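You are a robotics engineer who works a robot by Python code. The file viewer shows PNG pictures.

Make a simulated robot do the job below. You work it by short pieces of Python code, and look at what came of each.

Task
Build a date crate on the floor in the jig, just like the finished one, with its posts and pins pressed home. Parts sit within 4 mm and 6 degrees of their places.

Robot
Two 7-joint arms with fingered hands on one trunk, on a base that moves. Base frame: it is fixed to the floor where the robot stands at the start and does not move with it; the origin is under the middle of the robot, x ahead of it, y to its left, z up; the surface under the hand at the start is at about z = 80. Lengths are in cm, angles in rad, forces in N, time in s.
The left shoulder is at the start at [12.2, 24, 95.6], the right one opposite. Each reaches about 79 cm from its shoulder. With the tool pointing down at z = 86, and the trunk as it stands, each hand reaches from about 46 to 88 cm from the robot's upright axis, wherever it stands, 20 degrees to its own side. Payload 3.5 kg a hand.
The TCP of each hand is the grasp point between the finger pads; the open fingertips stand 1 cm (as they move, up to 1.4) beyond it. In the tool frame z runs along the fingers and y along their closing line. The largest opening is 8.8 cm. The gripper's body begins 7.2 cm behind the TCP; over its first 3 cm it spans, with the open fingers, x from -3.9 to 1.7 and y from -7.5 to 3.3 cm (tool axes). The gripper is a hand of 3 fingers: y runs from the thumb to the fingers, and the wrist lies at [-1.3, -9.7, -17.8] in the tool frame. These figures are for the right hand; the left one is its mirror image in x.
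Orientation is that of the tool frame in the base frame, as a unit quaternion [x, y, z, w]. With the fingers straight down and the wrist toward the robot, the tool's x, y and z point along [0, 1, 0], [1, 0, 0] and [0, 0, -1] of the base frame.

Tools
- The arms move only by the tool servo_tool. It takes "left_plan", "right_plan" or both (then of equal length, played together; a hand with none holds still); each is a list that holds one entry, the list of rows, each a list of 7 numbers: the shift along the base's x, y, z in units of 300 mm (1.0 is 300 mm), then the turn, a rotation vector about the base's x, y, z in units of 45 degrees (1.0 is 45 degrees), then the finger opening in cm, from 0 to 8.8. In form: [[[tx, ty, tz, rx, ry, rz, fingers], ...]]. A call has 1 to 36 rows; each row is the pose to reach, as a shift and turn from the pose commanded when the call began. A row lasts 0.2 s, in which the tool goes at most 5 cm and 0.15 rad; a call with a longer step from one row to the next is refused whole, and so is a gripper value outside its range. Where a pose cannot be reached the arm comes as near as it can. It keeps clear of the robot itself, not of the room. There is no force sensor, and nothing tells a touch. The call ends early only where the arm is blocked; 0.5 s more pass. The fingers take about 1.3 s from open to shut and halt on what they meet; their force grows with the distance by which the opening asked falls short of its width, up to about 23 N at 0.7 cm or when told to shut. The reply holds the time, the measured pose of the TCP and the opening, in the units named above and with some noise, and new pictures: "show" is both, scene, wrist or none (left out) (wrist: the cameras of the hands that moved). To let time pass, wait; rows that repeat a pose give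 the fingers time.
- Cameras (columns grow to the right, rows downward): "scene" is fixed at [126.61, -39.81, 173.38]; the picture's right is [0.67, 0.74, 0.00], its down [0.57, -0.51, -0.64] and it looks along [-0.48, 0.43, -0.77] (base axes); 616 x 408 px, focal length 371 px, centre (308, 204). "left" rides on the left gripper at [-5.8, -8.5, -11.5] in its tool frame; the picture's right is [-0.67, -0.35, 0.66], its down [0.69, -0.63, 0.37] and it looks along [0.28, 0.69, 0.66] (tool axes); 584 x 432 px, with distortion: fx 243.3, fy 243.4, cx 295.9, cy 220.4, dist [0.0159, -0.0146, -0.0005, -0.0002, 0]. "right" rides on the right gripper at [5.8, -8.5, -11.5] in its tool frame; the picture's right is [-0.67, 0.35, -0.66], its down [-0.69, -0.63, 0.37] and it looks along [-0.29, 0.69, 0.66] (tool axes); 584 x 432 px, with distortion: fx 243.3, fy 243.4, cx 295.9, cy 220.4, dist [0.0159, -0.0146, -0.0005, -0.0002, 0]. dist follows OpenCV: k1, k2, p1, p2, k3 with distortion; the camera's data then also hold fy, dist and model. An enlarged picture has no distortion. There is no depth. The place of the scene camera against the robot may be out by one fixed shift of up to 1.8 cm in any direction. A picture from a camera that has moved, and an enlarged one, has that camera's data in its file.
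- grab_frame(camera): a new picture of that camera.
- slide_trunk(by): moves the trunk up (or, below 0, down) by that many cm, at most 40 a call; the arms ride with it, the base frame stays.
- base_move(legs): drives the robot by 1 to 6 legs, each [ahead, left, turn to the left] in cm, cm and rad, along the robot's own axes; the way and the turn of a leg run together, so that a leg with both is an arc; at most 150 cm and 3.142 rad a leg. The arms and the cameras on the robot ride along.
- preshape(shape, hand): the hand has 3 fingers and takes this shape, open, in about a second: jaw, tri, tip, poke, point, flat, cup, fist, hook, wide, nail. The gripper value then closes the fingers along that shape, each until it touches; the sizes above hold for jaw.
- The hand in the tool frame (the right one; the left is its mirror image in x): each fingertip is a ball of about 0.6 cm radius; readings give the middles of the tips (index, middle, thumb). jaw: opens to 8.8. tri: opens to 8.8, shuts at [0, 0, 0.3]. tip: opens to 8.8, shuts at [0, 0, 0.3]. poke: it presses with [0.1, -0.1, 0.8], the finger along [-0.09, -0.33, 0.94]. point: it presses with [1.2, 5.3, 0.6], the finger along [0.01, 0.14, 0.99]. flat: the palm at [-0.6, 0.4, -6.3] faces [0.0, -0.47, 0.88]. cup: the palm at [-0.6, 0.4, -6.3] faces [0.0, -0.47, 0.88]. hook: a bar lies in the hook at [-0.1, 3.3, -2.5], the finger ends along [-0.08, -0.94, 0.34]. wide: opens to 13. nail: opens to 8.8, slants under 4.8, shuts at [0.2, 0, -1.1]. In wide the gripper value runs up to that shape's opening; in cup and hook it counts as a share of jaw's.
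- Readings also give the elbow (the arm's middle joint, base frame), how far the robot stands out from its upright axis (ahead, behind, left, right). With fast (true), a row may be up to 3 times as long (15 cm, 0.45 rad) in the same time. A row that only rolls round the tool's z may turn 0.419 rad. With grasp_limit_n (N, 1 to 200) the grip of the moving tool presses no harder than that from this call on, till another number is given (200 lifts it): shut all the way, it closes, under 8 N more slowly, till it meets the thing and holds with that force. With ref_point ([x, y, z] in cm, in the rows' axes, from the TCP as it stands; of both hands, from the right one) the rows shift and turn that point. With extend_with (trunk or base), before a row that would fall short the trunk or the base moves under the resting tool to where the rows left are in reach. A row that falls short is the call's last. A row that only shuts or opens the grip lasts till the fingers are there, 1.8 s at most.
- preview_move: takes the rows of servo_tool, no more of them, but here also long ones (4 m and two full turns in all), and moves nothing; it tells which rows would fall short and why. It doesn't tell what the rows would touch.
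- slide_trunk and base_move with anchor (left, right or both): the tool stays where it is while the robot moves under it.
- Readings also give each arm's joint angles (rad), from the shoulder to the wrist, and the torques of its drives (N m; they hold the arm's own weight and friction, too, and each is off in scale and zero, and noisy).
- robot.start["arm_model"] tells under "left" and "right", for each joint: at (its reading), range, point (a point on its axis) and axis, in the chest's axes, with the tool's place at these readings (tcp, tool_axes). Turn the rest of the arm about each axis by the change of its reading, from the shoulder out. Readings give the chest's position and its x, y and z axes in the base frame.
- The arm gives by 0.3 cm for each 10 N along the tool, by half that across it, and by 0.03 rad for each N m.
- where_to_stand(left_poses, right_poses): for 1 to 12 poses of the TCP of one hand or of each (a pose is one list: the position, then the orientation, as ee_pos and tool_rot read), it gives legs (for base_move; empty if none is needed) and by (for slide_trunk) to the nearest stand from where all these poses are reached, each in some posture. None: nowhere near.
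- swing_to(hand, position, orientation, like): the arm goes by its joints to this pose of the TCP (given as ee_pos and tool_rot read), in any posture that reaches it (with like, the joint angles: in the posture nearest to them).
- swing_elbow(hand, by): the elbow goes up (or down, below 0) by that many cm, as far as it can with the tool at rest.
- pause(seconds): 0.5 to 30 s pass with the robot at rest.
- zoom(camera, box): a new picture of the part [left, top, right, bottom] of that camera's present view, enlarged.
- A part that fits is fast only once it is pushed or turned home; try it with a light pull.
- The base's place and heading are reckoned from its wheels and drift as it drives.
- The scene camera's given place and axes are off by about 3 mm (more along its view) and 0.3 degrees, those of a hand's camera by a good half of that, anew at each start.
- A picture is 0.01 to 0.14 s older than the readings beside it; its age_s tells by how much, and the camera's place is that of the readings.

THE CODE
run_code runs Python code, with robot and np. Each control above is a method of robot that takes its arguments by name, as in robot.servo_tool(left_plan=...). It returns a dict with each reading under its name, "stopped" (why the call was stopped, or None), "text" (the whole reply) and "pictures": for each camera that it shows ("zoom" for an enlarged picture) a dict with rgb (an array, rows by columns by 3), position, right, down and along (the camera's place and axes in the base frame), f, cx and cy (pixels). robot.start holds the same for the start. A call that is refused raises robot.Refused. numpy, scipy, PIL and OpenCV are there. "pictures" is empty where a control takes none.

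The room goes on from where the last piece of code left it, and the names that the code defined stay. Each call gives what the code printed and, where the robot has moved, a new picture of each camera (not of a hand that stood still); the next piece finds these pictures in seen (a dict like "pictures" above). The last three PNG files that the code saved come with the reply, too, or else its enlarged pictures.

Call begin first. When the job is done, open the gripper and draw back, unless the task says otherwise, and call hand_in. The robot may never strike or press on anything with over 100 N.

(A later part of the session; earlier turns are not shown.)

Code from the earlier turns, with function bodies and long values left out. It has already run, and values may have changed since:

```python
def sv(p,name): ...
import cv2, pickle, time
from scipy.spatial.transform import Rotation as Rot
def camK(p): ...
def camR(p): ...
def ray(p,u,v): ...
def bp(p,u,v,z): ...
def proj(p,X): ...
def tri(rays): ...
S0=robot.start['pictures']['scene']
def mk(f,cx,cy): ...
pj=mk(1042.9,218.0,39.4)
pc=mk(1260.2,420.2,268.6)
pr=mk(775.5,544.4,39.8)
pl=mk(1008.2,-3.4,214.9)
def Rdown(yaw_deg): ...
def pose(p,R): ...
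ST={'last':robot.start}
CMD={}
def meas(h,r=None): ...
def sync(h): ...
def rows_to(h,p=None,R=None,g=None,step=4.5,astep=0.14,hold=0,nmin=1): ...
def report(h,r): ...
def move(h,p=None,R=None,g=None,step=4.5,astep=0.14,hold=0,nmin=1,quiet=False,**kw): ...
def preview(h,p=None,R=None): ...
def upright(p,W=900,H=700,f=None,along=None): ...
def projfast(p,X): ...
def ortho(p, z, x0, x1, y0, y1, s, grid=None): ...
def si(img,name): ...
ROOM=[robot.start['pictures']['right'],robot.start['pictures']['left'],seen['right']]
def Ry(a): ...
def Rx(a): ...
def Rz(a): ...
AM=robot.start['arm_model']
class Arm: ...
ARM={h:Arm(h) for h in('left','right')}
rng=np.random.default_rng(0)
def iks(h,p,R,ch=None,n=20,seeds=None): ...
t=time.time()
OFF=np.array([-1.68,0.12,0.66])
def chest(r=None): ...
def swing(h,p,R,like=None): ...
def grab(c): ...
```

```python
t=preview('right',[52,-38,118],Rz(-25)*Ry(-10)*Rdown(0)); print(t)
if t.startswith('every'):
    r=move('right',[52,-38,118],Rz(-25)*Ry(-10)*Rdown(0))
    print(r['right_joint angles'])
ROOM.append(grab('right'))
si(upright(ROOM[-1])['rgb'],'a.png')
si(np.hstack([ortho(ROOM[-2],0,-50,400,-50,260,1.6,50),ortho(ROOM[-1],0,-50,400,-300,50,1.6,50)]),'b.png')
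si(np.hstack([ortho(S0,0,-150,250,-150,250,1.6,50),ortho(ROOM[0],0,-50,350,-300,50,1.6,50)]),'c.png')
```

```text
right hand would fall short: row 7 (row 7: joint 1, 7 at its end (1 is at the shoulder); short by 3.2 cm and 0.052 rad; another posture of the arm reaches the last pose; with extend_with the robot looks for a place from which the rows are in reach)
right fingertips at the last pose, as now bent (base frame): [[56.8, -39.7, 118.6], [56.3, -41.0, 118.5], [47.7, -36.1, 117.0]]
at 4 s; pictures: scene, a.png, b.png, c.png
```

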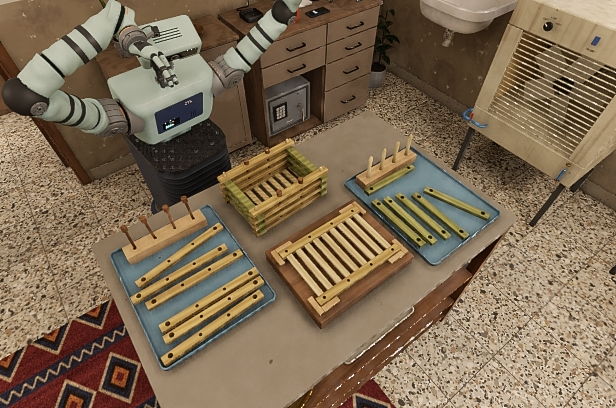

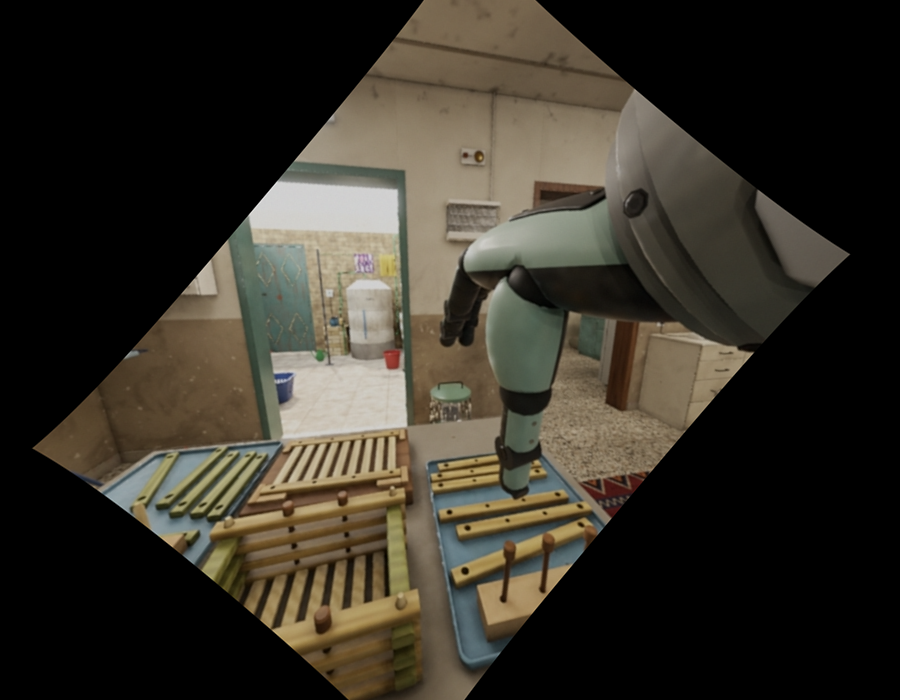

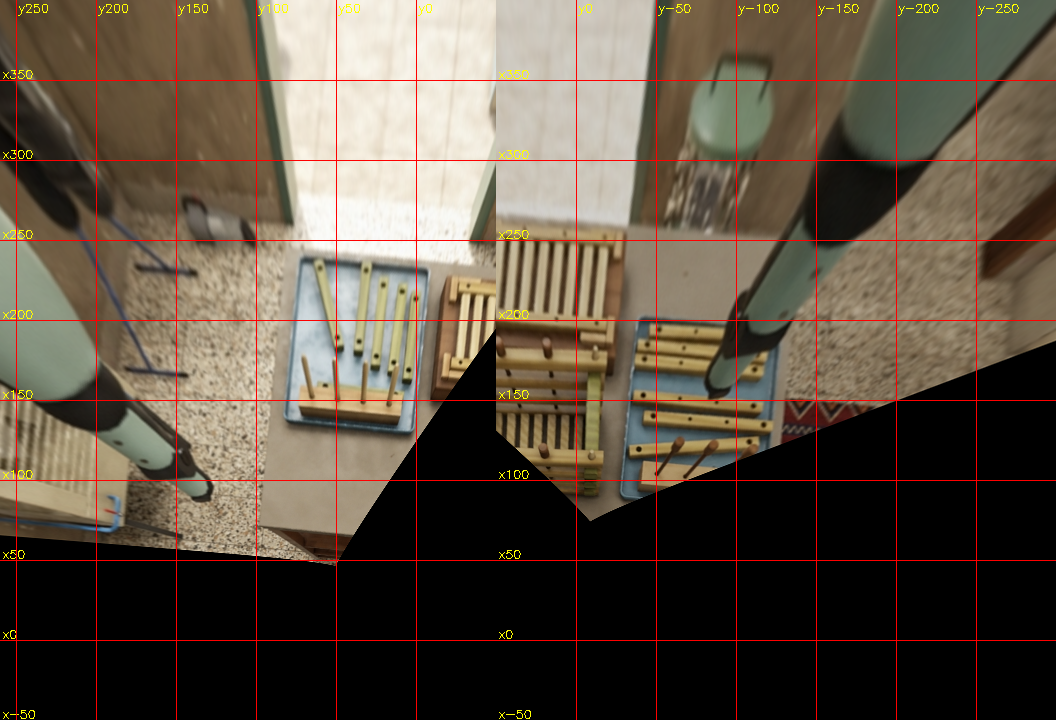

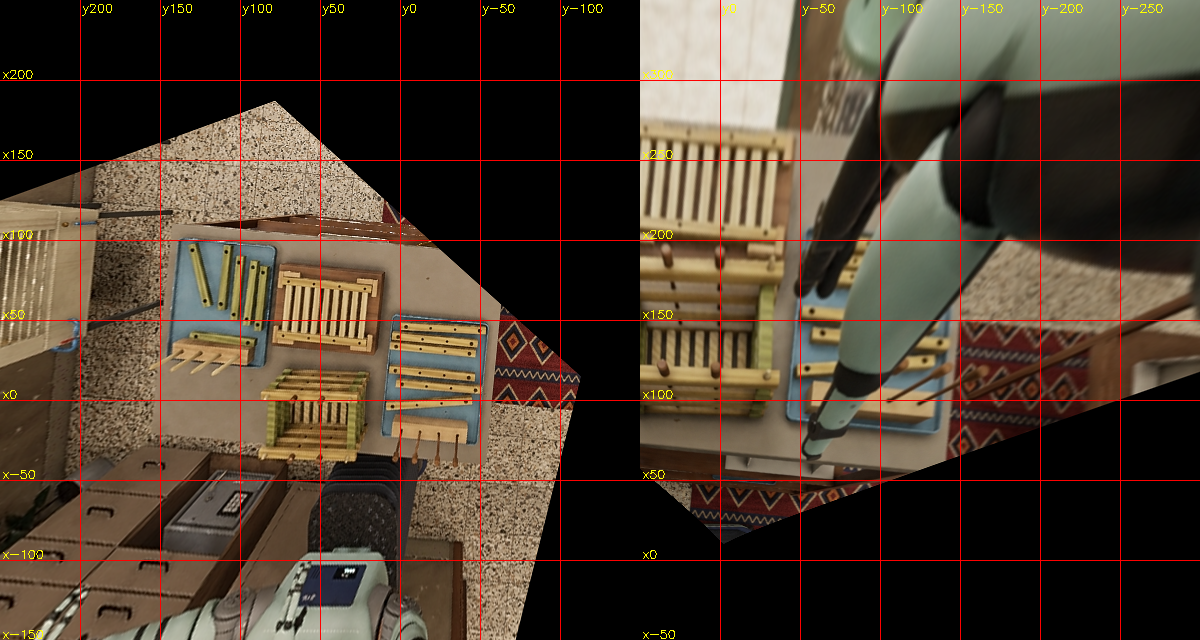

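```python
def campose(h,p,R):
    s=1 if h=='right' else -1
    return p+R.apply([5.8*s,-8.5,-11.5]),R.apply([-0.29*s,0.69,0.66])
def look(cam,X,half=3.0,base=None,minw=None):
    b=base or grab(cam)
    u,v=proj(b,X)[0]; H,W=b['rgb'].shape[:2]
    d=(np.array(X)-b['position'])@b['along']
    hh=max(half*b['f']/d,H/12); hw=hh*W/H
    hh=min(hh,H/2-1);hw=min(hw,W/2-1)
    u=np.clip(u,hw,W-hw);v=np.clip(v,hh,H-hh)
    r=robot.zoom(camera=cam,box=[float(u-hw),float(v-hh),float(u+hw),float(v+hh)])
    return r['pictures']['zoom']
print(preview('right',[38,-8,104],Rz(25)*Rdown(0)))
print(preview('left',[44,36,106],Rz(-45)*Rdown(0)))
r=move('right',[38,-8,104],Rz(25)*Rdown(0)); print(r['right_joint angles'])
r=move('left',[44,36,106],Rz(-45)*Rdown(0)); print(r['left_joint angles'])
```

```text
right hand would fall short: row 2, 3, 4, 5 (row 2: the arm would meet the robot's body; short by 1.5 cm and 0.07 rad; the last pose is in reach with the trunk moved by 5.0 cm; with extend_with the robot looks for a place from which the rows are in reach)
right fingertips at the last pose, as now bent (base frame): [[42.4, -5.6, 103.7], [43.1, -6.8, 103.6], [33.6, -10.2, 103.8]]
every row is in reach
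left fingertips at the last pose, as now bent (base frame): [[47.2, 32.0, 105.8], [48.3, 32.9, 105.7], [40.6, 39.4, 105.9]]
right t=4.8 pos=[ 40.82  -9.48 115.04] err=[ 2.82 -1.48 11.04] roterr=[ 0.079 -0.361 -0.299] grip=8.77 stopped=None
[2.717, 1.258, -1.103, 2.126, -2.26, 2.14, -2.531]
left t=7.4 pos=[ 44.13  35.93 106.04] err=[ 0.13 -0.07  0.04] roterr=[-0.    -0.004  0.   ] grip=8.78 stopped=None
[-0.209, 1.902, 1.283, 1.667, 2.794, -1.874, 0.34]
at 7 s; pictures: scene, right, left
```

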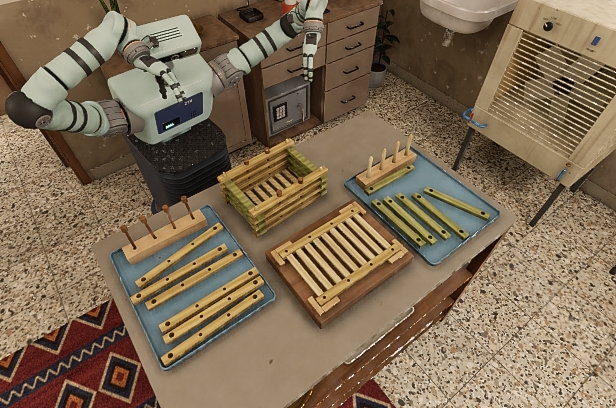

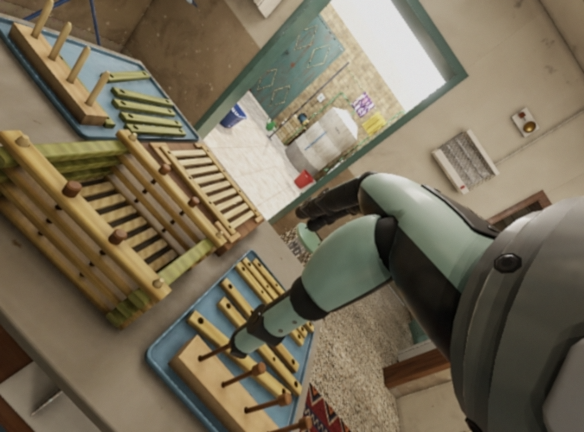

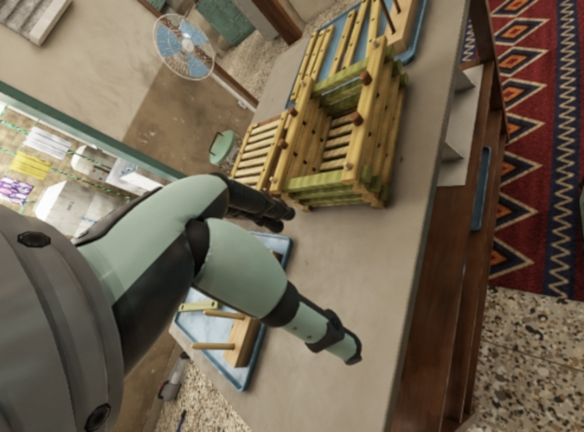

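```python
sync('right')
class Short(Exception): pass
_move0=move
def move(h,p=None,R=None,g=None,step=4.5,astep=0.14,hold=0,nmin=1,quiet=False,check=True,**kw):
    rows,p,R,g=rows_to(h,p,R,g,step,astep,hold,nmin)
    if len(rows)>36:
        c=CMD[h]; pm=(c['p']+p)/2; Rm=Rot.from_rotvec((R*c['R'].inv()).as_rotvec()/2)*c['R']
        move(h,pm,Rm,g,step,astep,quiet=True,check=check,**kw)
        return move(h,p,R,g,step,astep,hold,quiet=quiet,check=check,**kw)
    if check:
        t=robot.preview_move(**{h+'_plan':[rows]})['text']
        if not t.startswith('every row'): raise Short(t)
    r=robot.servo_tool(**{h+'_plan':[rows]},**kw)
    ST['last']=r
    CMD[h]={'p':p,'R':R,'g':g}
    bad=r['stopped'] or 'short' in r['text'] or np.linalg.norm(meas(h)[0]-p)>2.5
    if not quiet or bad: report(h,r)
    if bad:
        print(r['text']); sync(h); raise Short('stopped')
    return r
def tile(ps,ncol=2,up=False):
    ims=[p['rgb'] if isinstance(p,dict) else p for p in ps]
    H=max(i.shape[0] for i in ims);W=max(i.shape[1] for i in ims)
    nr=(len(ims)+ncol-1)//ncol; out=np.zeros((H*nr,W*ncol,3),np.uint8)
    for k,i in enumerate(ims): out[(k//ncol)*H:(k//ncol)*H+i.shape[0],(k%ncol)*W:(k%ncol)*W+i.shape[1]]=i
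    return out
bR=grab('right');bL=grab('left')
Z=[look('right',[46,-4,86],6,bR),look('right',[46,9,86],7,bR),look('left',[46,21,86],6,bL),look('left',[46,8,86],6,bL)]
for z in Z: print({k:v for k,v in z.items() if k!='rgb'})
si(tile(Z),'a.png')
```

```text
{'position': array([ 28.23,  -5.22, 122.7 ]), 'right': array([ 0.173, -0.634,  0.754]), 'down': array([-0.365, -0.752, -0.548]), 'along': array([ 0.915, -0.18 , -0.361]), 'f': 1011.9, 'cx': 1179.4, 'cy': -227.9, 'age_s': 0.114}
{'position': array([ 28.23,  -5.22, 122.7 ]), 'right': array([ 0.173, -0.634,  0.754]), 'down': array([-0.365, -0.752, -0.548]), 'along': array([ 0.915, -0.18 , -0.361]), 'f': 810.5, 'cx': 998.9, 'cy': 129.0, 'age_s': 0.114}
{'position': array([ 33.94,  37.9 , 117.59]), 'right': array([-0.717, -0.228, -0.658]), 'down': array([ 0.041,  0.929, -0.367]), 'along': array([ 0.696, -0.29 , -0.657]), 'f': 1231.9, 'cx': -286.6, 'cy': 348.9, 'age_s': 0.11}
{'position': array([ 33.94,  37.9 , 117.59]), 'right': array([-0.717, -0.228, -0.658]), 'down': array([ 0.041,  0.929, -0.367]), 'along': array([ 0.696, -0.29 , -0.657]), 'f': 1366.5, 'cx': -394.0, 'cy': 785.4, 'age_s': 0.11}
at 7 s; pictures: a.png
```

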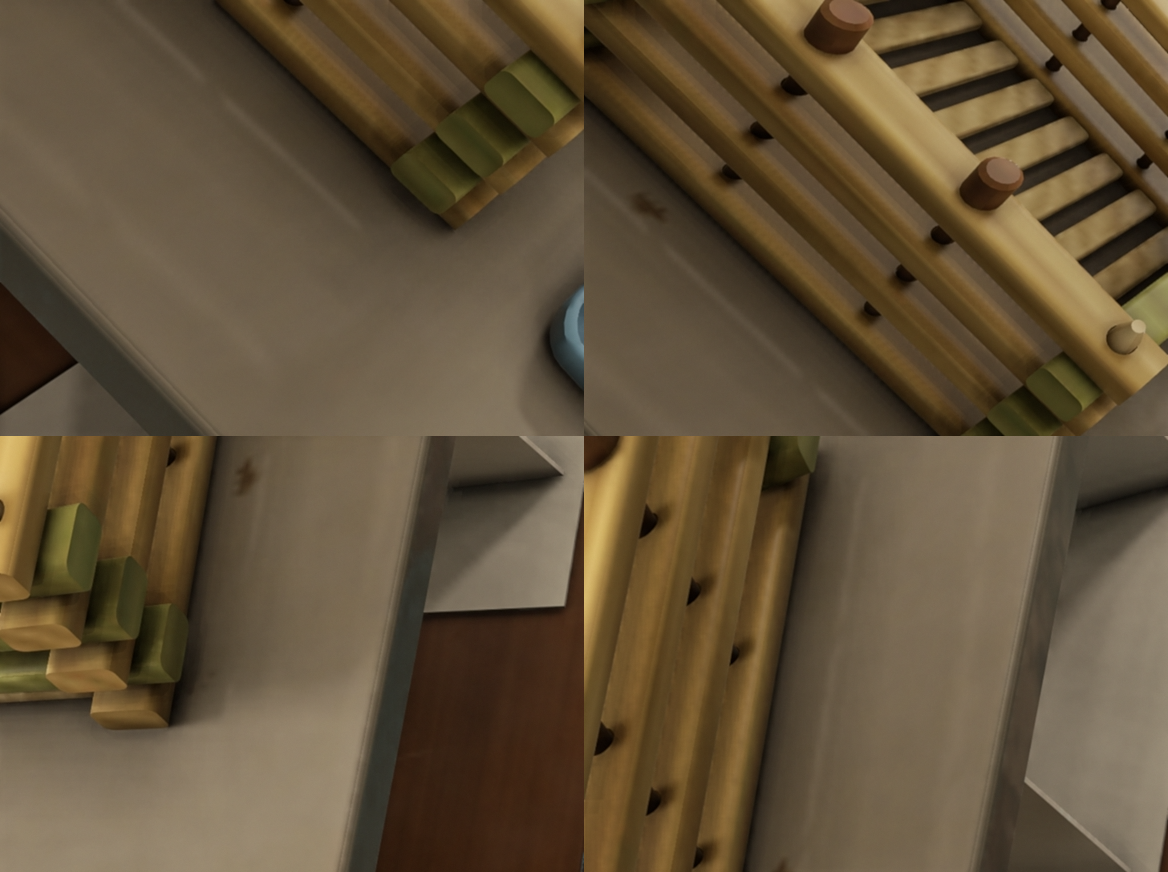

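```python
X,e=tri([ray(Z[1],1137-584,327),ray(pc,136,163)]);print(X,e)
X,e=tri([ray(Z[1],1001-584,171),ray(pc,209,117)]);print(X,e)
X,e=tri([ray(Z[1],847-584,13),ray(pc,281,79)]);print(X,e)
G=[[47.5,-5,90.5],[48.2,3,90.5],[49,11,90.5],[49.8,19,90.5],[65,-6.6,90.5],[65.7,1.4,90.5],[66.5,9.4,90.5],[67.2,17.4,90.5]]
ZR=[look('right',g,3,bR) for g in G]; ZL=[look('left',g,3,bL) for g in G]
si(tile([cv2.resize(z['rgb'],None,fx=.5,fy=.5,interpolation=cv2.INTER_AREA) for z in ZR+ZL],4),'a.png')
```

```text
[51.381 -5.78  93.819] [0.07162309964273128, 0.0716230996427275]
[51.594  1.967 94.539] [0.06066870887941943, 0.060668708879421905]
[51.971  9.745 94.497] [0.277779808945015, 0.2777798089450444]
at 7 s; pictures: a.png
```

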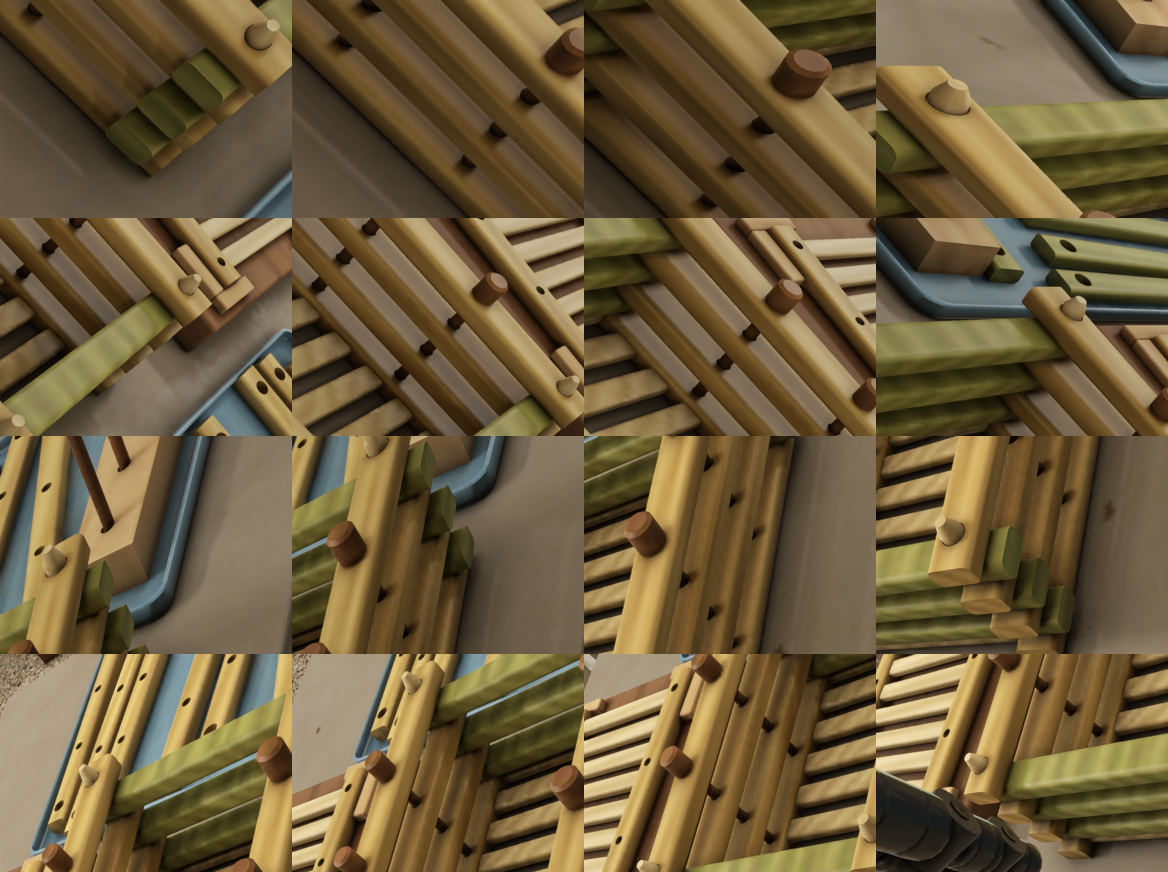

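```python
def T(i,u,v,Zs): return ray(Zs[i],(u-(i%4)*292)*2+.5,(v%218)*2+.5)
pairs={'post_nr':(T(0,272,25,ZR),T(0,47,550,ZL)),
'pin_n2':(T(2,810,60,ZR),T(2,637,521,ZL)),
'post_nl':(T(3,957,85,ZR),T(3,942,522,ZL)),
'post_fr':(T(4,197,278,ZR),T(4,83,767,ZL)),
'pin_f1':(T(5,496,282,ZR),T(5,375,759,ZL)),
'pin_f2':(T(6,789,288,ZR),T(6,671,755,ZL)),
'post_fl':(T(7,1081,299,ZR),T(7,968,757,ZL))}
sc={'post_nr':(136,163),'pin_n2':(281,79),'post_nl':(348,49),'post_fr':(245,276),'pin_f1':(321,225),'pin_f2':(394,181),'post_fl':(464,144)}
CR={}
for k,v in pairs.items():
    X,e=tri(v); CR[k]=X; o,d=ray(pc,*sc[k]); res=(X-o)-((X-o)@d)*d
    print(k,X,np.round(e,3),res)
print(np.linalg.norm(CR['post_nr']-CR['post_nl']),np.linalg.norm(CR['post_fr']-CR['post_fl']),np.linalg.norm(CR['post_nr']-CR['post_fr']),np.linalg.norm(CR['post_nl']-CR['post_fl']))
```

```text
post_nr [52.244 -5.729 92.756] [0.041 0.041] [ 1.002  0.064 -0.92 ]
pin_n2 [52.871 10.123 93.274] [0.1 0.1] [ 1.136 -0.03  -1.096]
post_nl [53.261 18.115 92.497] [0.13 0.13] [ 1.281  0.052 -1.162]
post_fr [69.144 -6.428 92.715] [0.028 0.028] [ 1.114 -0.033 -0.831]
pin_f1 [69.413  1.551 93.096] [0.069 0.069] [ 1.231 -0.003 -0.908]
pin_f2 [69.703  9.538 93.09 ] [0.091 0.091] [ 1.257  0.01  -0.915]
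post_fl [70.3   17.521 92.559] [0.088 0.088] [ 1.416  0.013 -1.015]
23.86755617686021 23.978251968422125 16.914857641453583 17.049522744938294
at 7 s; pictures: none, as the robot has not moved
```

```python
from scipy.optimize import least_squares
def f(s): 
    return np.concatenate([proj(dict(pc,position=pc['position']+s),CR[k])[0]-sc[k] for k in CR])
SH=least_squares(f,np.zeros(3)).x;print(SH,f(SH))
def cs(p): return dict(p,position=np.array(p['position'])+SH)
def zfit(p,a,b,L):
    z=least_squares(lambda z:np.linalg.norm(bp(p,*a,z[0])-bp(p,*b,z[0]))-L,[82.]).x[0]
    return bp(p,*a,z),bp(p,*b,z)
print('jig',zfit(cs(pj),(157,172),(343,58),24),zfit(cs(pj),(264,301),(456,167),24))
for a,b in [((200,197),(350,90)),((190,232),(359,134)),((222,244),(391,145)),((250,290),(425,184)),((259,313),(435,204)),((257,357),(433,233))]: print('Y',zfit(cs(pr),a,b,24))
for a,b in [((168,174),(269,115)),((188,214),(297,312)),((221,207),(328,304)),((253,196),(365,290)),((298,195),(413,289)),((331,177),(472,239))]: print('G',zfit(cs(pl),a,b,17))
r=robot.slide_trunk(by=10);ST['last']=r;print(r['text'])
for h in CMD: sync(h)
```

```text
[ 1.278 -0.042 -0.882] [-0.672 -1.907 -0.643  0.92   0.887  1.834 -1.187 -1.587  0.021 -0.325  0.291 -0.15   1.45   1.58 ]
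jig (array([82.754, -7.206, 85.972]), array([85.034, 16.686, 85.972])) (array([99.442, -8.657, 85.533]), array([101.812,  15.226,  85.533]))
Y (array([ 61.539, -40.349,  81.998]), array([ 59.971, -16.4  ,  81.998]))
Y (array([ 65.291, -43.534,  82.011]), array([ 67.197, -19.61 ,  82.011]))
Y (array([ 69.589, -41.298,  82.185]), array([ 71.733, -17.394,  82.185]))
Y (array([ 77.615, -41.568,  82.854]), array([ 80.042, -17.691,  82.854]))
Y (array([ 80.4  , -42.152,  82.084]), array([ 82.851, -18.277,  82.084]))
Y (array([ 84.643, -44.813,  81.825]), array([ 85.805, -20.841,  81.825]))
G (array([81.586, 29.355, 83.441]), array([83.382, 46.26 , 83.441]))
G (array([86.964, 26.938, 82.724]), array([103.875,  25.207,  82.724]))
G (array([88.294, 31.594, 81.472]), array([105.164,  29.495,  81.472]))
G (array([90.005, 35.244, 82.106]), array([106.923,  33.576,  82.106]))
G (array([93.452, 39.409, 82.025]), array([110.365,  37.684,  82.025]))
G (array([94.472, 44.399, 82.353]), array([110.974,  48.481,  82.353]))
time_s: 9.2
left_ee_pos: [44.42, 35.7, 115.71]
left_tool_rot: [0.923, 0.385, 0.003, 0.0]
left_grip_width: 8.78
left_shape: jaw
left_fingertips: [[-0.48, 4.94, 0.18], [0.86, 5.02, 0.3], [0.02, -5.0, 0.11]]
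left_joint angles: [0.012, 2.128, 0.543, 1.569, 2.875, -1.504, -0.063]
left_joint torques: [4.77, 8.1, 5.33, -1.84, 0.2, 0.33, -0.01]
left_elbow: [13.32, 48.81, 123.82]
right_ee_pos: [41.21, -9.58, 124.98]
right_tool_rot: [0.648, 0.739, 0.131, 0.13]
right_grip_width: 8.77
right_shape: jaw
right_fingertips: [[0.51, 4.89, 0.23], [-0.83, 4.94, 0.3], [0.01, -5.06, 0.12]]
right_joint angles: [2.501, 1.26, -1.258, 2.107, -2.21, 1.85, -2.414]
right_joint torques: [8.05, 0.08, 3.57, -3.95, -0.5, -0.31, 0.18]
right_elbow: [25.14, -40.26, 130.49]
trunk travel left (down, up): [-16.7, 28.8]
robot x, y, heading: [-0.04, -0.0, -0.003]
stands out: [50.1, 24.3, 56.1, 46.4]
chest position: [1.9, -0.04, 108.96]
chest axes: [[0.9794, -0.0001, -0.2021], [0.0, 1.0, -0.0008], [0.2021, 0.0008, 0.9794]]
at 9 s; pictures: scene, right, left
```

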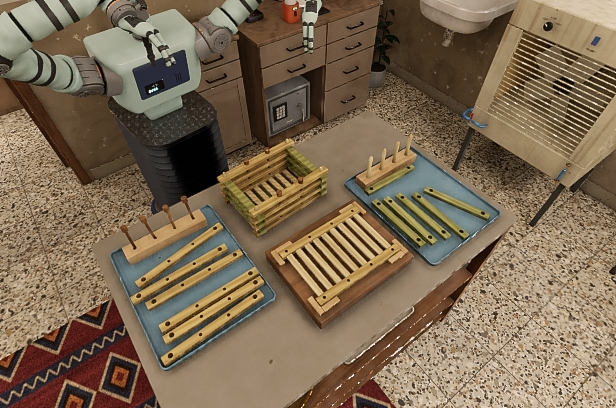

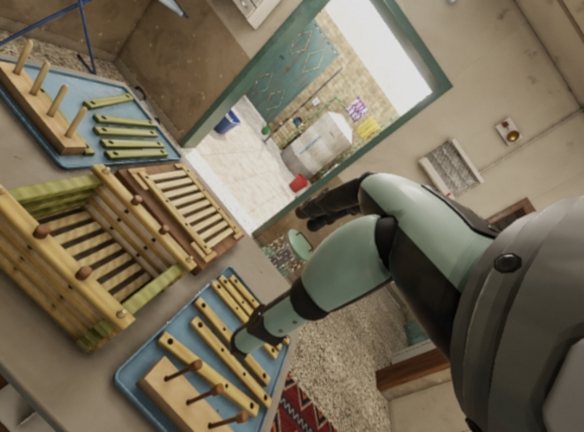

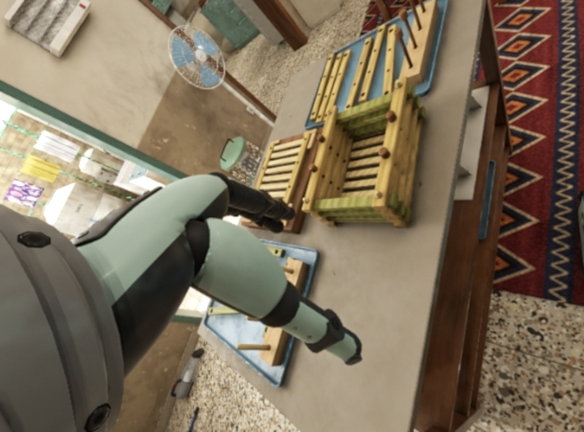

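```python
CH={0:(np.array([7.17,0,97.34]),21.6),10:(np.array([1.9,0,108.96]),11.66)}
def chest_at(tr,base=(0,0,0)):
    a=tr/10; c=CH[0][0]*(1-a)+CH[10][0]*a; b=CH[0][1]*(1-a)+CH[10][1]*a
    B=Rz(base[2]).as_matrix()
    return B@(c+OFF)+np.array([base[0],base[1],0]),B@Ry(b).as_matrix()
for h in ARM:
    c,C=chest(); p,R=ARM[h].fk(ST['last'][h+'_joint angles']); print(c+C@p,meas(h)[0])
for tr in (0,10):
  for P,yaw in [([55,-15,87],0),([72,-15,87],0),([60,-5,87],90),([60,-25,87],90),([65,-15,87],45),([55,-45,87],-45)]:
    print(tr,P,yaw)
    for o in iks('right',P,Rdown(yaw),chest_at(tr),n=14)[:3]: print('   ',o[0],round(o[1],2),round(o[2],1),o[3])
for uv in [(368,108),(268,148),(250,158),(85,182),(325,122)]: print(bp(cs(S0),*uv,0))
```

```text
[ 44.258  35.699 115.954] [ 44.42  35.7  115.71]
[ 41.186  -9.75  125.017] [ 41.21  -9.58 124.98]
0 [55, -15, 87] 0
    [ 1.731  1.202 -0.993  2.125  1.719 -1.882  1.899] 0.39 7.8 [ 36.055 -43.074 100.103]
    [-0.881  2.526  1.489  1.966  1.685 -1.404  1.742] 0.04 8.7 [ 31.508 -41.169 108.718]
    [ 1.379 -0.391  0.48   2.107  1.165  2.837  1.431] 0.01 5.5 [32.459 -6.785 80.896]
0 [72, -15, 87] 0
    [ 1.693  0.795 -0.78   1.307  1.439 -1.763  1.29 ] 1.1 8.9 [ 41.585 -33.735  95.229]
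    [ 2.205  0.949 -1.732  1.318 -2.008  1.164 -2.508] 0.49 6.5 [ 39.86  -33.946 107.797]
    [1.561 0.036 0.408 1.298 2.129 2.142 2.373] 0.44 9.7 [ 40.418 -16.282  86.175]
0 [60, -5, 87] 90
    [ 1.887  0.903 -1.163  1.363 -1.512  1.44   1.997] 1.01 7.1 [ 41.146 -34.76  100.568]
    [ 1.625  0.704 -0.626  1.352  2.228 -1.861 -0.051] 0.63 8.3 [ 41.831 -32.076  92.71 ]
    [ 2.527 -0.244  2.298  1.357 -0.55  -2.199 -1.26 ] 0.16 8.7 [ 34.811  -3.696 107.094]
0 [60, -25, 87] 90
    [ 1.706  1.269 -1.048  1.323 -1.482  1.724  1.507] 1.14 6.7 [ 34.682 -44.55  100.144]
    [ 2.387  0.154  2.192  1.321 -0.608 -2.441 -1.45 ] 0.37 8.2 [ 40.673 -14.926 108.178]
    [ 1.419  1.034 -0.409  1.308  2.536 -2.152 -0.228] 0.33 7.5 [ 36.404 -42.244  92.51 ]
0 [65, -15, 87] 45
    [ 1.536  0.966 -0.642  1.52   1.85  -1.606  0.485] 0.99 8.8 [ 38.55  -39.518  93.623]
    [ 1.503  0.924 -0.565  1.518 -2.327  1.675  2.63 ] 0.37 8.8 [ 38.744 -38.88   92.411]
    [ 2.448  1.111 -2.136  1.529 -1.033  0.694  2.734] 0.27 5.6 [ 35.683 -37.457 112.744]
0 [55, -45, 87] -45
    [ 1.017  1.674 -0.398  1.9    1.72  -1.899  1.934] 0.61 5.2 [ 22.09  -52.188 100.281]
    [ 1.579  0.056  1.086  1.928 -0.162 -2.186  0.327] 0.46 12.4 [ 40.776 -18.374  85.9  ]
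    [-0.259  2.129  0.603  1.807  1.758 -1.414  1.841] 0.44 7.8 [ 20.76  -48.992 109.816]
10 [55, -15, 87] 0
    [ 1.189  0.92  -0.895  1.908  1.27  -1.736  1.672] 0.61 8.4 [ 31.044 -40.963 101.219]
    [ 1.938  1.039 -1.892  1.917 -2.475  1.096 -1.833] 0.39 7.0 [ 33.014 -38.382 118.405]
    [ 0.807 -0.015  0.049  1.886  2.205  2.261  2.455] 0.39 7.9 [ 25.006 -20.271  84.851]
10 [72, -15, 87] 0
    [ 1.377  0.484 -0.643  0.916  1.042 -1.413  0.952] 0.88 6.4 [ 36.429 -28.22  101.154]
    [ 1.813  0.651 -1.797  0.926 -1.889  0.875 -2.528] 0.47 4.4 [ 37.653 -28.786 112.587]
    [ 1.399 -0.101  0.724  0.917  2.234  1.477  2.607] 0.3 6.7 [ 34.37  -14.788  98.258]
10 [60, -5, 87] 90
    [ 1.615  0.653 -1.326  0.998 -1.375  1.281  1.722] 0.96 5.3 [ 37.33  -30.252 107.998]
    [ 1.511  0.612 -1.082  0.996  2.301 -1.414 -0.604] 0.56 5.8 [ 37.022 -30.112 105.221]
    [ 1.334 -0.099  0.559  0.986  1.199 -2.418 -0.436] 0.3 6.0 [ 33.692 -14.991  96.693]
10 [60, -25, 87] 90
    [ 1.476  0.978 -1.241  0.956 -1.379  1.559  1.275] 0.92 5.0 [ 33.198 -39.943 107.965]
    [ 1.197  0.73  -0.367  0.942  2.191 -2.049 -0.613] 0.67 6.3 [ 33.043 -36.998  99.88 ]
    [1.814 0.113 2.019 0.954 1.149 2.324 0.041] 0.51 6.3 [ 37.807 -18.624 108.959]
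10 [65, -15, 87] 45
    [ 1.236  0.704 -0.645  1.209  1.613 -1.373  0.147] 1.11 7.4 [ 33.773 -35.513  99.868]
    [ 1.285  0.759 -0.773  1.212 -2.182  1.283  2.567] 0.43 6.9 [ 33.951 -36.357 101.538]
    [ 1.274 -0.102  0.745  1.211  2.432  2.045  1.509] 0.3 9.0 [ 32.969 -15.914  94.84 ]
10 [55, -45, 87] -45
    [ 0.793  1.265 -0.476  1.698  1.294 -1.786  1.829] 0.82 8.2 [ 20.795 -50.024 102.416]
    [ 1.837 -0.092  1.972  1.718 -0.826 -1.068 -0.343] 0.31 7.0 [ 36.184 -12.724 108.017]
    [-0.993  2.481  0.706  1.548  1.542 -0.916  1.914] 0.08 5.7 [ 23.933 -43.848 120.883]
[-19.962 155.877   0.   ]
[-35.346  69.867   0.   ]
[-35.537  54.586   0.   ]
[-87.994 -36.863   0.   ]
[-29.718 119.189   0.   ]
at 9 s; pictures: none, as the robot has not moved
```

```python
QA=np.array([1.4,0.9,-0.9,1.7,1.6,-1.8,1.3])
def fkw(h,q,ch=None):
    c,C=ch or chest(); p,R,P,A=ARM[h].fk(q,True); return c+C@p,Rot.from_matrix(C@R),c+C@P[3],c+C@P[5]
TG={}
for h,P,yaw in [('right',[52,-18,108],15),('left',[52,18,108],-15)]:
    sols=iks(h,P,Rdown(yaw),seeds=[QA],n=10)
    for o in sols: print(h,o)
    q1=min(sols,key=lambda o:np.abs(o[0]-QA).sum())[0]; TG[h]=q1
    q0=np.array(ST['last'][h+'_joint angles'])
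    for a in np.linspace(0,1,9):
        q=q0*(1-a)+q1*a; p,R,e,w=fkw(h,q); print('  ',q,p,e,w)
```

```text
right (array([ 1.632,  1.244, -0.849,  1.923,  1.928, -1.76 ,  1.349]), np.float64(0.5899822323198585), np.float64(8.777668931346012), array([ 28.879, -44.628, 115.629]), array([ 42.978, -21.734, 125.784]))
right (array([ 2.189,  1.369, -1.597,  1.936, -1.923,  1.293, -2.664]), np.float64(0.33830567661118227), np.float64(8.307932068258996), array([ 25.03 , -44.145, 124.635]), array([ 42.979, -21.727, 125.786]))
right (array([-0.819,  2.479,  1.377,  1.755,  2.025, -1.208,  1.07 ]), np.float64(0.08647181002410065), np.float64(7.7340953176633045), array([ 22.75 , -42.143, 125.165]), array([ 42.978, -21.734, 125.783]))
right (array([ 1.362,  0.949, -0.378,  1.908, -2.84 ,  2.291,  2.996]), np.float64(0.005636009503203088), np.float64(10.395218589136544), array([ 32.481, -40.904, 107.127]), array([ 42.98 , -21.729, 125.786]))
   [ 2.501  1.26  -1.258  2.107 -2.21   1.85  -2.414] [ 41.186  -9.75  125.017] [ 23.005 -40.303 131.182] [ 26.173 -12.652 138.352]
   [ 2.392  1.258 -1.207  2.084 -1.693  1.399 -1.944] [ 36.877  -1.982 122.84 ] [ 24.447 -40.683 129.564] [ 28.57  -13.354 137.447]
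   [ 2.284  1.256 -1.156  2.061 -1.176  0.948 -1.473] [ 32.355   3.78  127.015] [ 25.71  -41.12  127.812] [ 30.929 -14.177 136.35 ]
   [ 2.175  1.254 -1.105  2.038 -0.658  0.496 -1.003] [ 33.105   5.162 135.299] [ 26.781 -41.608 125.946] [ 33.226 -15.124 135.06 ]
   [ 2.066  1.252 -1.053  2.015 -0.141  0.045 -0.533] [ 40.753   1.905 141.043] [ 27.646 -42.144 123.984] [ 35.441 -16.196 133.576]
   [ 1.958  1.25  -1.002  1.992  0.376 -0.406 -0.062] [ 51.102  -4.031 138.925] [ 28.295 -42.72  121.949] [ 37.548 -17.395 131.901]
   [ 1.849  1.248 -0.951  1.969  0.893 -0.857  0.408] [ 57.849 -10.038 129.344] [ 28.72  -43.33  119.862] [ 39.524 -18.718 130.039]
   [ 1.74   1.246 -0.9    1.946  1.41  -1.308  0.878] [ 57.688 -14.643 117.32 ] [ 28.916 -43.969 117.748] [ 41.343 -20.166 127.997]
   [ 1.632  1.244 -0.849  1.923  1.928 -1.76   1.349] [ 52.002 -17.997 108.   ] [ 28.879 -44.628 115.629] [ 42.978 -21.734 125.784]
left (array([ 1.629,  1.245, -0.847,  1.923,  1.927, -1.758,  1.346]), np.float64(0.59045462061018), np.float64(8.774510531433773), array([ 28.834,  44.593, 115.648]), array([ 42.983,  21.737, 125.782]))
left (array([ 2.189,  1.37 , -1.599,  1.935, -1.921,  1.29 , -2.665]), np.float64(0.33658692834659965), np.float64(8.292299212371372), array([ 24.983,  44.087, 124.68 ]), array([ 42.984,  21.728, 125.785]))
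left (array([-0.832,  2.477,  1.391,  1.753, -1.788,  1.215, -2.74 ]), np.float64(0.08872849334632571), np.float64(7.649757219953776), array([ 22.777,  42.133, 125.049]), array([ 42.984,  21.728, 125.785]))
left (array([-0.813,  2.478,  1.368,  1.754,  2.028, -1.202,  1.065]), np.float64(0.087247553692122), np.float64(7.70000386656156), array([ 22.674,  42.05 , 125.271]), array([ 42.982,  21.737, 125.781]))
   [ 0.012  2.128  0.543  1.569  2.875 -1.504 -0.063] [ 44.258  35.699 115.954] [ 11.618  48.753 125.054] [ 38.44   43.354 133.816]
   [ 0.214  2.018  0.369  1.613  2.757 -1.536  0.113] [ 43.574  38.696 114.329] [ 10.536  50.554 122.433] [ 37.182  45.982 132.149]
   [ 0.416  1.907  0.196  1.657  2.638 -1.568  0.289] [ 43.68   39.968 112.075] [ 10.729  51.889 119.492] [ 37.111  47.201 129.853]
   [ 0.618  1.797  0.022  1.702  2.52  -1.599  0.465] [ 44.622  39.451 109.707] [ 12.185  52.609 116.663] [ 38.139  46.743 127.493]
   [ 0.821  1.687 -0.152  1.746  2.401 -1.631  0.641] [ 46.21   37.248 107.72 ] [ 14.741  52.6   114.362] [ 39.911  44.492 125.59 ]
   [ 1.023  1.576 -0.326  1.79   2.283 -1.663  0.818] [ 48.098  33.615 106.472] [ 18.102  51.787 112.935] [ 41.864  40.52  124.499]
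   [ 1.225  1.466 -0.499  1.834  2.164 -1.695  0.994] [ 49.893  28.918 106.131] [ 21.871  50.149 112.625] [ 43.364  35.094 124.317]
   [ 1.427  1.355 -0.673  1.879  2.046 -1.727  1.17 ] [ 51.265  23.577 106.685] [ 25.6    47.721 113.541] [ 43.851  28.649 124.874]
   [ 1.629  1.245 -0.847  1.923  1.927 -1.758  1.346] [ 52.005  18.003 108.   ] [ 28.834  44.593 115.648] [ 42.983  21.737 125.782]
at 9 s; pictures: none, as the robot has not moved
```

```python
def joint_go(h,q1,n=4):
    q0=np.array(ST['last'][h+'_joint angles'])
    for a in np.linspace(0,1,n+1)[1:]:
        q=q0*(1-a)+q1*a; p,R,e,w=fkw(h,q); swing(h,p,R,like=q)
joint_go('right',TG['right'],4)
joint_go('left',TG['left'],2)
print(ST['last']['text'])
```

```text
right t=11.3 pos=[ 32.27   3.79 126.88] err=[-0.085  0.01  -0.135] roterr=[-0.     0.002  0.002] grip=8.77 stopped=None
[2.295, 1.262, -1.18, 2.053, -1.14, 0.944, -1.494] [27.52, -41.3, 127.13]
right t=12.8 pos=[ 40.62   2.08 141.38] err=[-0.014 -0.012  0.122] roterr=[-0.003  0.005  0.   ] grip=8.78 stopped=None
[2.086, 1.251, -1.065, 2.0, -0.232, 0.056, -0.422] [29.4, -42.25, 123.55]
right t=14.3 pos=[ 57.72  -9.91 129.32] err=[-0.043 -0.004 -0.003] roterr=[ 0.001 -0.001  0.001] grip=8.78 stopped=None
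[1.946, 1.285, -1.073, 1.969, 0.885, -0.813, 0.466] [29.45, -43.61, 120.78]
right t=16.5 pos=[ 51.96 -17.81 107.57] err=[-0.058  0.069 -0.102] roterr=[-0.    -0.001  0.004] grip=8.78 stopped=None
[1.623, 1.244, -0.846, 1.93, 1.937, -1.763, 1.354] [30.45, -44.78, 114.59]
left t=18.6 pos=[ 46.39  37.48 107.75] err=[0.113 0.151 0.099] roterr=[-0.003 -0.006  0.002] grip=8.79 stopped=None
[0.822, 1.686, -0.161, 1.742, 2.407, -1.634, 0.639] [16.6, 52.49, 113.74]
left t=21.1 pos=[ 51.83  18.13 108.25] err=[-0.117 -0.001  0.069] roterr=[ 0.002 -0.001  0.001] grip=8.79 stopped=None
[1.618, 1.239, -0.824, 1.923, 1.95, -1.792, 1.36] [30.74, 44.66, 114.48]
time_s: 21.1
left_ee_pos: [51.83, 18.13, 108.25]
left_tool_rot: [0.793, 0.609, 0.002, 0.0]
left_grip_width: 8.79
left_shape: jaw
left_fingertips: [[-0.48, 4.94, 0.18], [0.86, 5.02, 0.3], [0.02, -5.0, 0.11]]
left_joint angles: [1.618, 1.239, -0.824, 1.923, 1.95, -1.792, 1.36]
left_joint torques: [8.56, 3.07, 5.45, -1.21, -0.29, 0.13, -0.02]
left_elbow: [30.74, 44.66, 114.48]
right_ee_pos: [51.97, -17.83, 107.8]
right_tool_rot: [0.609, 0.793, -0.001, 0.001]
right_grip_width: 8.78
right_shape: jaw
right_fingertips: [[0.51, 4.89, 0.23], [-0.83, 4.94, 0.3], [0.01, -5.06, 0.12]]
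right_joint angles: [1.616, 1.239, -0.838, 1.929, 1.937, -1.775, 1.358]
right_joint torques: [11.12, 2.72, 5.14, -1.13, -0.36, 0.28, 0.17]
right_elbow: [30.74, -44.61, 114.39]
trunk travel left (down, up): [-16.7, 28.8]
robot x, y, heading: [-0.04, -0.0, -0.003]
stands out: [58.6, 24.2, 51.6, 51.5]
chest position: [1.88, 0.02, 109.04]
chest axes: [[0.9796, -0.0001, -0.2009], [0.0, 1.0, 0.0], [0.2009, 0.0, 0.9796]]
at 21 s; pictures: scene, right, left
```

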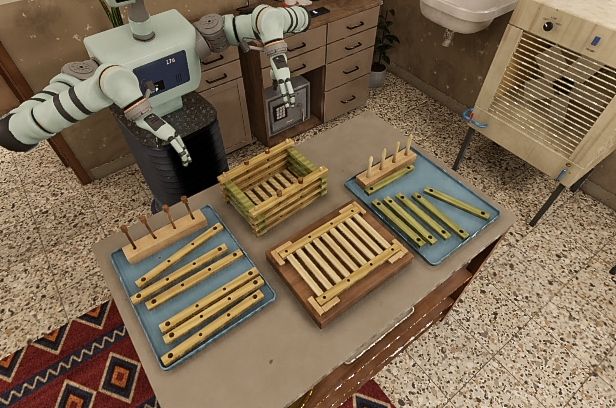

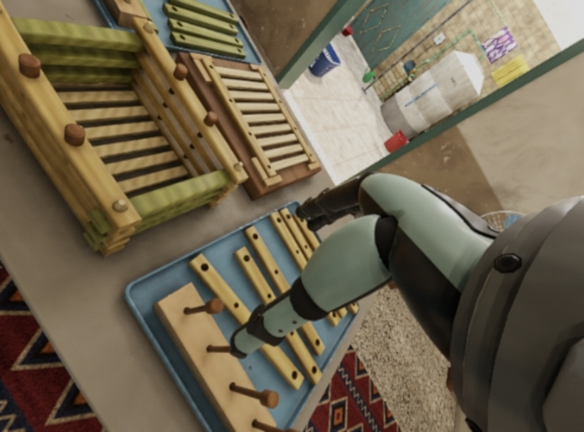

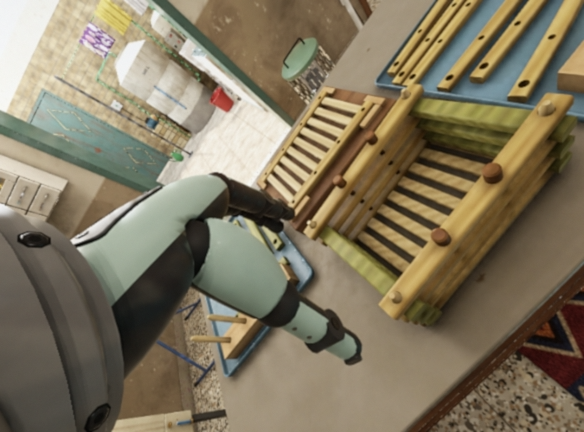

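```python
bR=grab('right');bL=grab('left')
FZ=[look('right',[52,-6,87],4,bR),look('left',[53,18,87],4,bL),look('right',[52.2,-5.7,91],2,bR),look('left',[52.2,-5.7,91],2,bL),look('right',[53.2,18,91],2,bR),look('left',[53.2,18,91],2,bL)]
si(tile(FZ),'a.png')
PZ=[look('right',[52.2,-19.5,88],5,bR),look('left',[52.2,-19.5,88],5,bL)]
si(tile(PZ),'b.png')
```

```text
at 21 s; pictures: a.png, b.png
```

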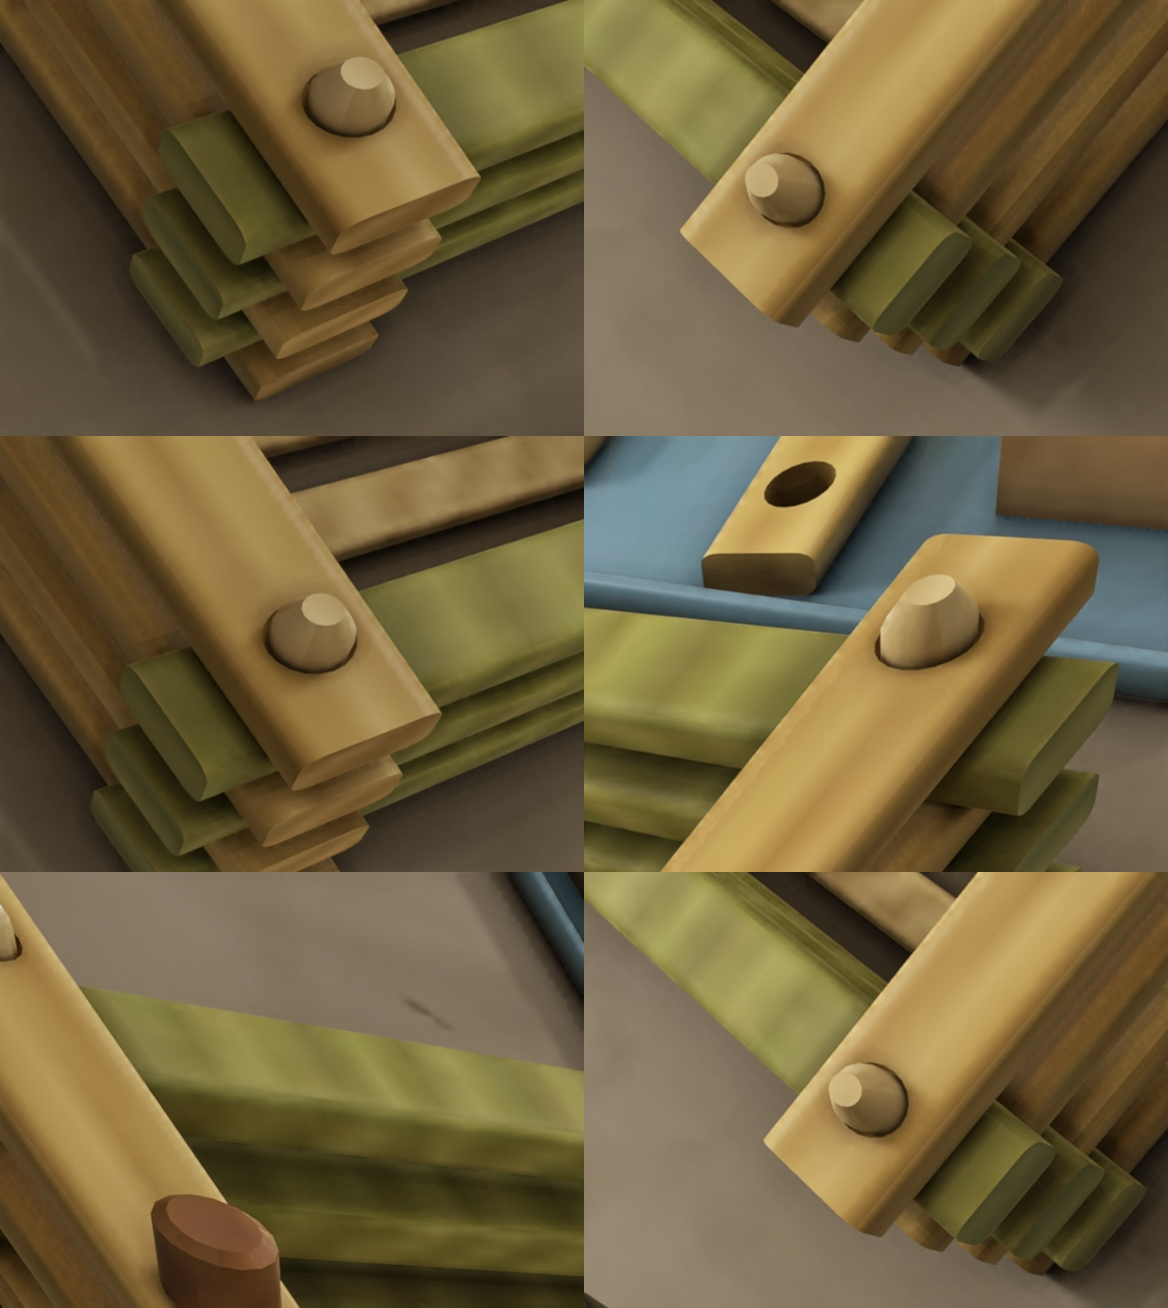

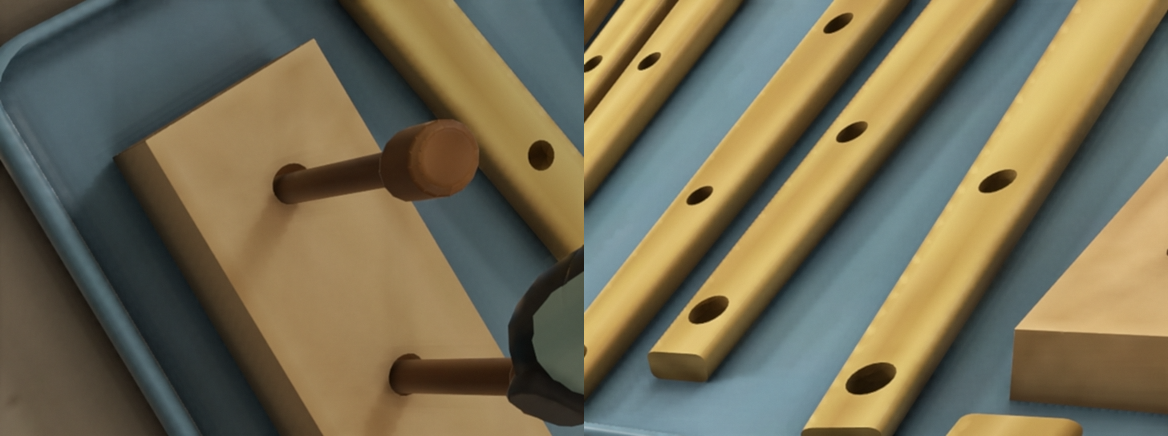

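```python
tip,e=tri([ray(FZ[2],322,172),ray(FZ[3],347,154)]);print('tip',tip,e)
hc,e=tri([ray(FZ[2],311,201),ray(FZ[3],345,205)]);print('hole',hc,e)
def onvert(p,u,v,xy):
    o,d=ray(p,u,v); t=((np.array(xy)-o[:2])@d[:2])/(d[:2]@d[:2]); return o+t*d
c=bp(FZ[0],479,177,hc[2]-0.35)
for uv in [(479,177),(440,238),(407,290),(378,337)]: print(onvert(FZ[0],*uv,c[:2]))
c2=bp(FZ[0],333,253,hc[2]-1.15);print(c,c2,np.linalg.norm((c-c2)[:2]))
for uv in [(333,253),(304,309),(279,357),(258,400)]: print(onvert(FZ[0],*uv,c2[:2]))
print('hole dia',np.linalg.norm(bp(FZ[2],265,202,hc[2])-bp(FZ[2],357,200,hc[2])))
print('tip dia',np.linalg.norm(bp(FZ[2],301,172,tip[2])-bp(FZ[2],343,172,tip[2])))
h1,e=tri([ray(PZ[0],541,155),ray(PZ[1],997-584,181)]);print('small hole',h1,e)
print('small dia',np.linalg.norm(bp(PZ[0],528,155,h1[2])-bp(PZ[0],554,155,h1[2])))
hb=bp(PZ[0],290,184,h1[2]+1.0); print(hb, onvert(PZ[0],446,157,hb[:2]))
```

```text
tip [52.198 -5.737 92.816] [0.1322583511619647, 0.13225835116197748]
hole [52.224 -5.721 91.539] [0.16424618428492838, 0.16424618428492324]
[53.489 -7.698 91.189]
[53.494 -7.706 87.995]
[53.502 -7.718 84.842]
[53.516 -7.742 81.583]
[53.489 -7.698 91.189] [51.136 -7.699 90.389] 2.352999944054384
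[51.136 -7.699 90.389]
[51.137 -7.701 87.293]
[51.137 -7.701 84.203]
[51.151 -7.718 81.036]
hole dia 1.3015391595271297
tip dia 0.5745813682698511
small hole [ 60.378 -23.95   82.786] [0.09697093563257006, 0.09697093563257765]
small dia 0.8986940786931781
[ 53.981 -19.449  83.786] [ 53.765 -19.905  92.821]
at 21 s; pictures: none, as the robot has not moved
```

```python
def base(legs,**kw):
    r=robot.base_move(legs=[[float(x) for x in l] for l in legs],**kw); ST['last']=r
    for h in CMD: sync(h)
    print('base',r['robot x, y, heading'],'stopped',r['stopped'],'t',r['time_s'])
    return r
r=base([[0,0,-1.2]])
print(r['text'])
bR=grab('right');bL=grab('left');ROOM+=[bR,bL]
si(np.hstack([ortho(bR,0,-100,250,-300,50,1.6,50),ortho(bL,0,-100,250,-300,50,1.6,50)]),'b.png')
si(np.hstack([upright(bR,700,700)['rgb'],upright(bL,700,700)['rgb']]),'a.png')
```

```text
base [0.27, -0.09, -1.206] stopped None t 25.1
time_s: 25.1
left_ee_pos: [35.49, -42.19, 108.14]
left_tool_rot: [0.999, 0.052, 0.002, 0.0]
left_grip_width: 8.79
left_shape: jaw
left_fingertips: [[-0.48, 4.94, 0.18], [0.86, 5.02, 0.3], [0.02, -5.0, 0.11]]
left_joint angles: [1.583, 1.33, -0.777, 1.995, 1.977, -1.758, 1.344]
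left_joint torques: [8.41, 3.3, 5.35, -1.12, -0.25, 0.04, 0.05]
left_elbow: [53.79, -9.87, 115.02]
right_ee_pos: [1.79, -55.33, 107.64]
right_tool_rot: [0.951, 0.309, -0.001, 0.001]
right_grip_width: 8.78
right_shape: jaw
right_fingertips: [[0.51, 4.89, 0.23], [-0.83, 4.94, 0.3], [0.01, -5.06, 0.12]]
right_joint angles: [1.684, 1.225, -0.864, 1.983, 1.963, -1.827, 1.457]
right_joint torques: [11.0, 2.97, 5.36, -0.63, -0.29, 0.31, 0.17]
right_elbow: [-29.93, -44.95, 115.75]
trunk travel left (down, up): [-16.8, 28.7]
robot x, y, heading: [0.27, -0.09, -1.206]
stands out: [58.9, 25.7, 51.3, 52.8]
chest position: [-0.28, -4.39, 108.97]
chest axes: [[0.3532, -0.9096, -0.2188], [0.9335, 0.3583, 0.0176], [0.0624, -0.2104, 0.9756]]
at 25 s; pictures: scene, right, left, b.png, a.png
```

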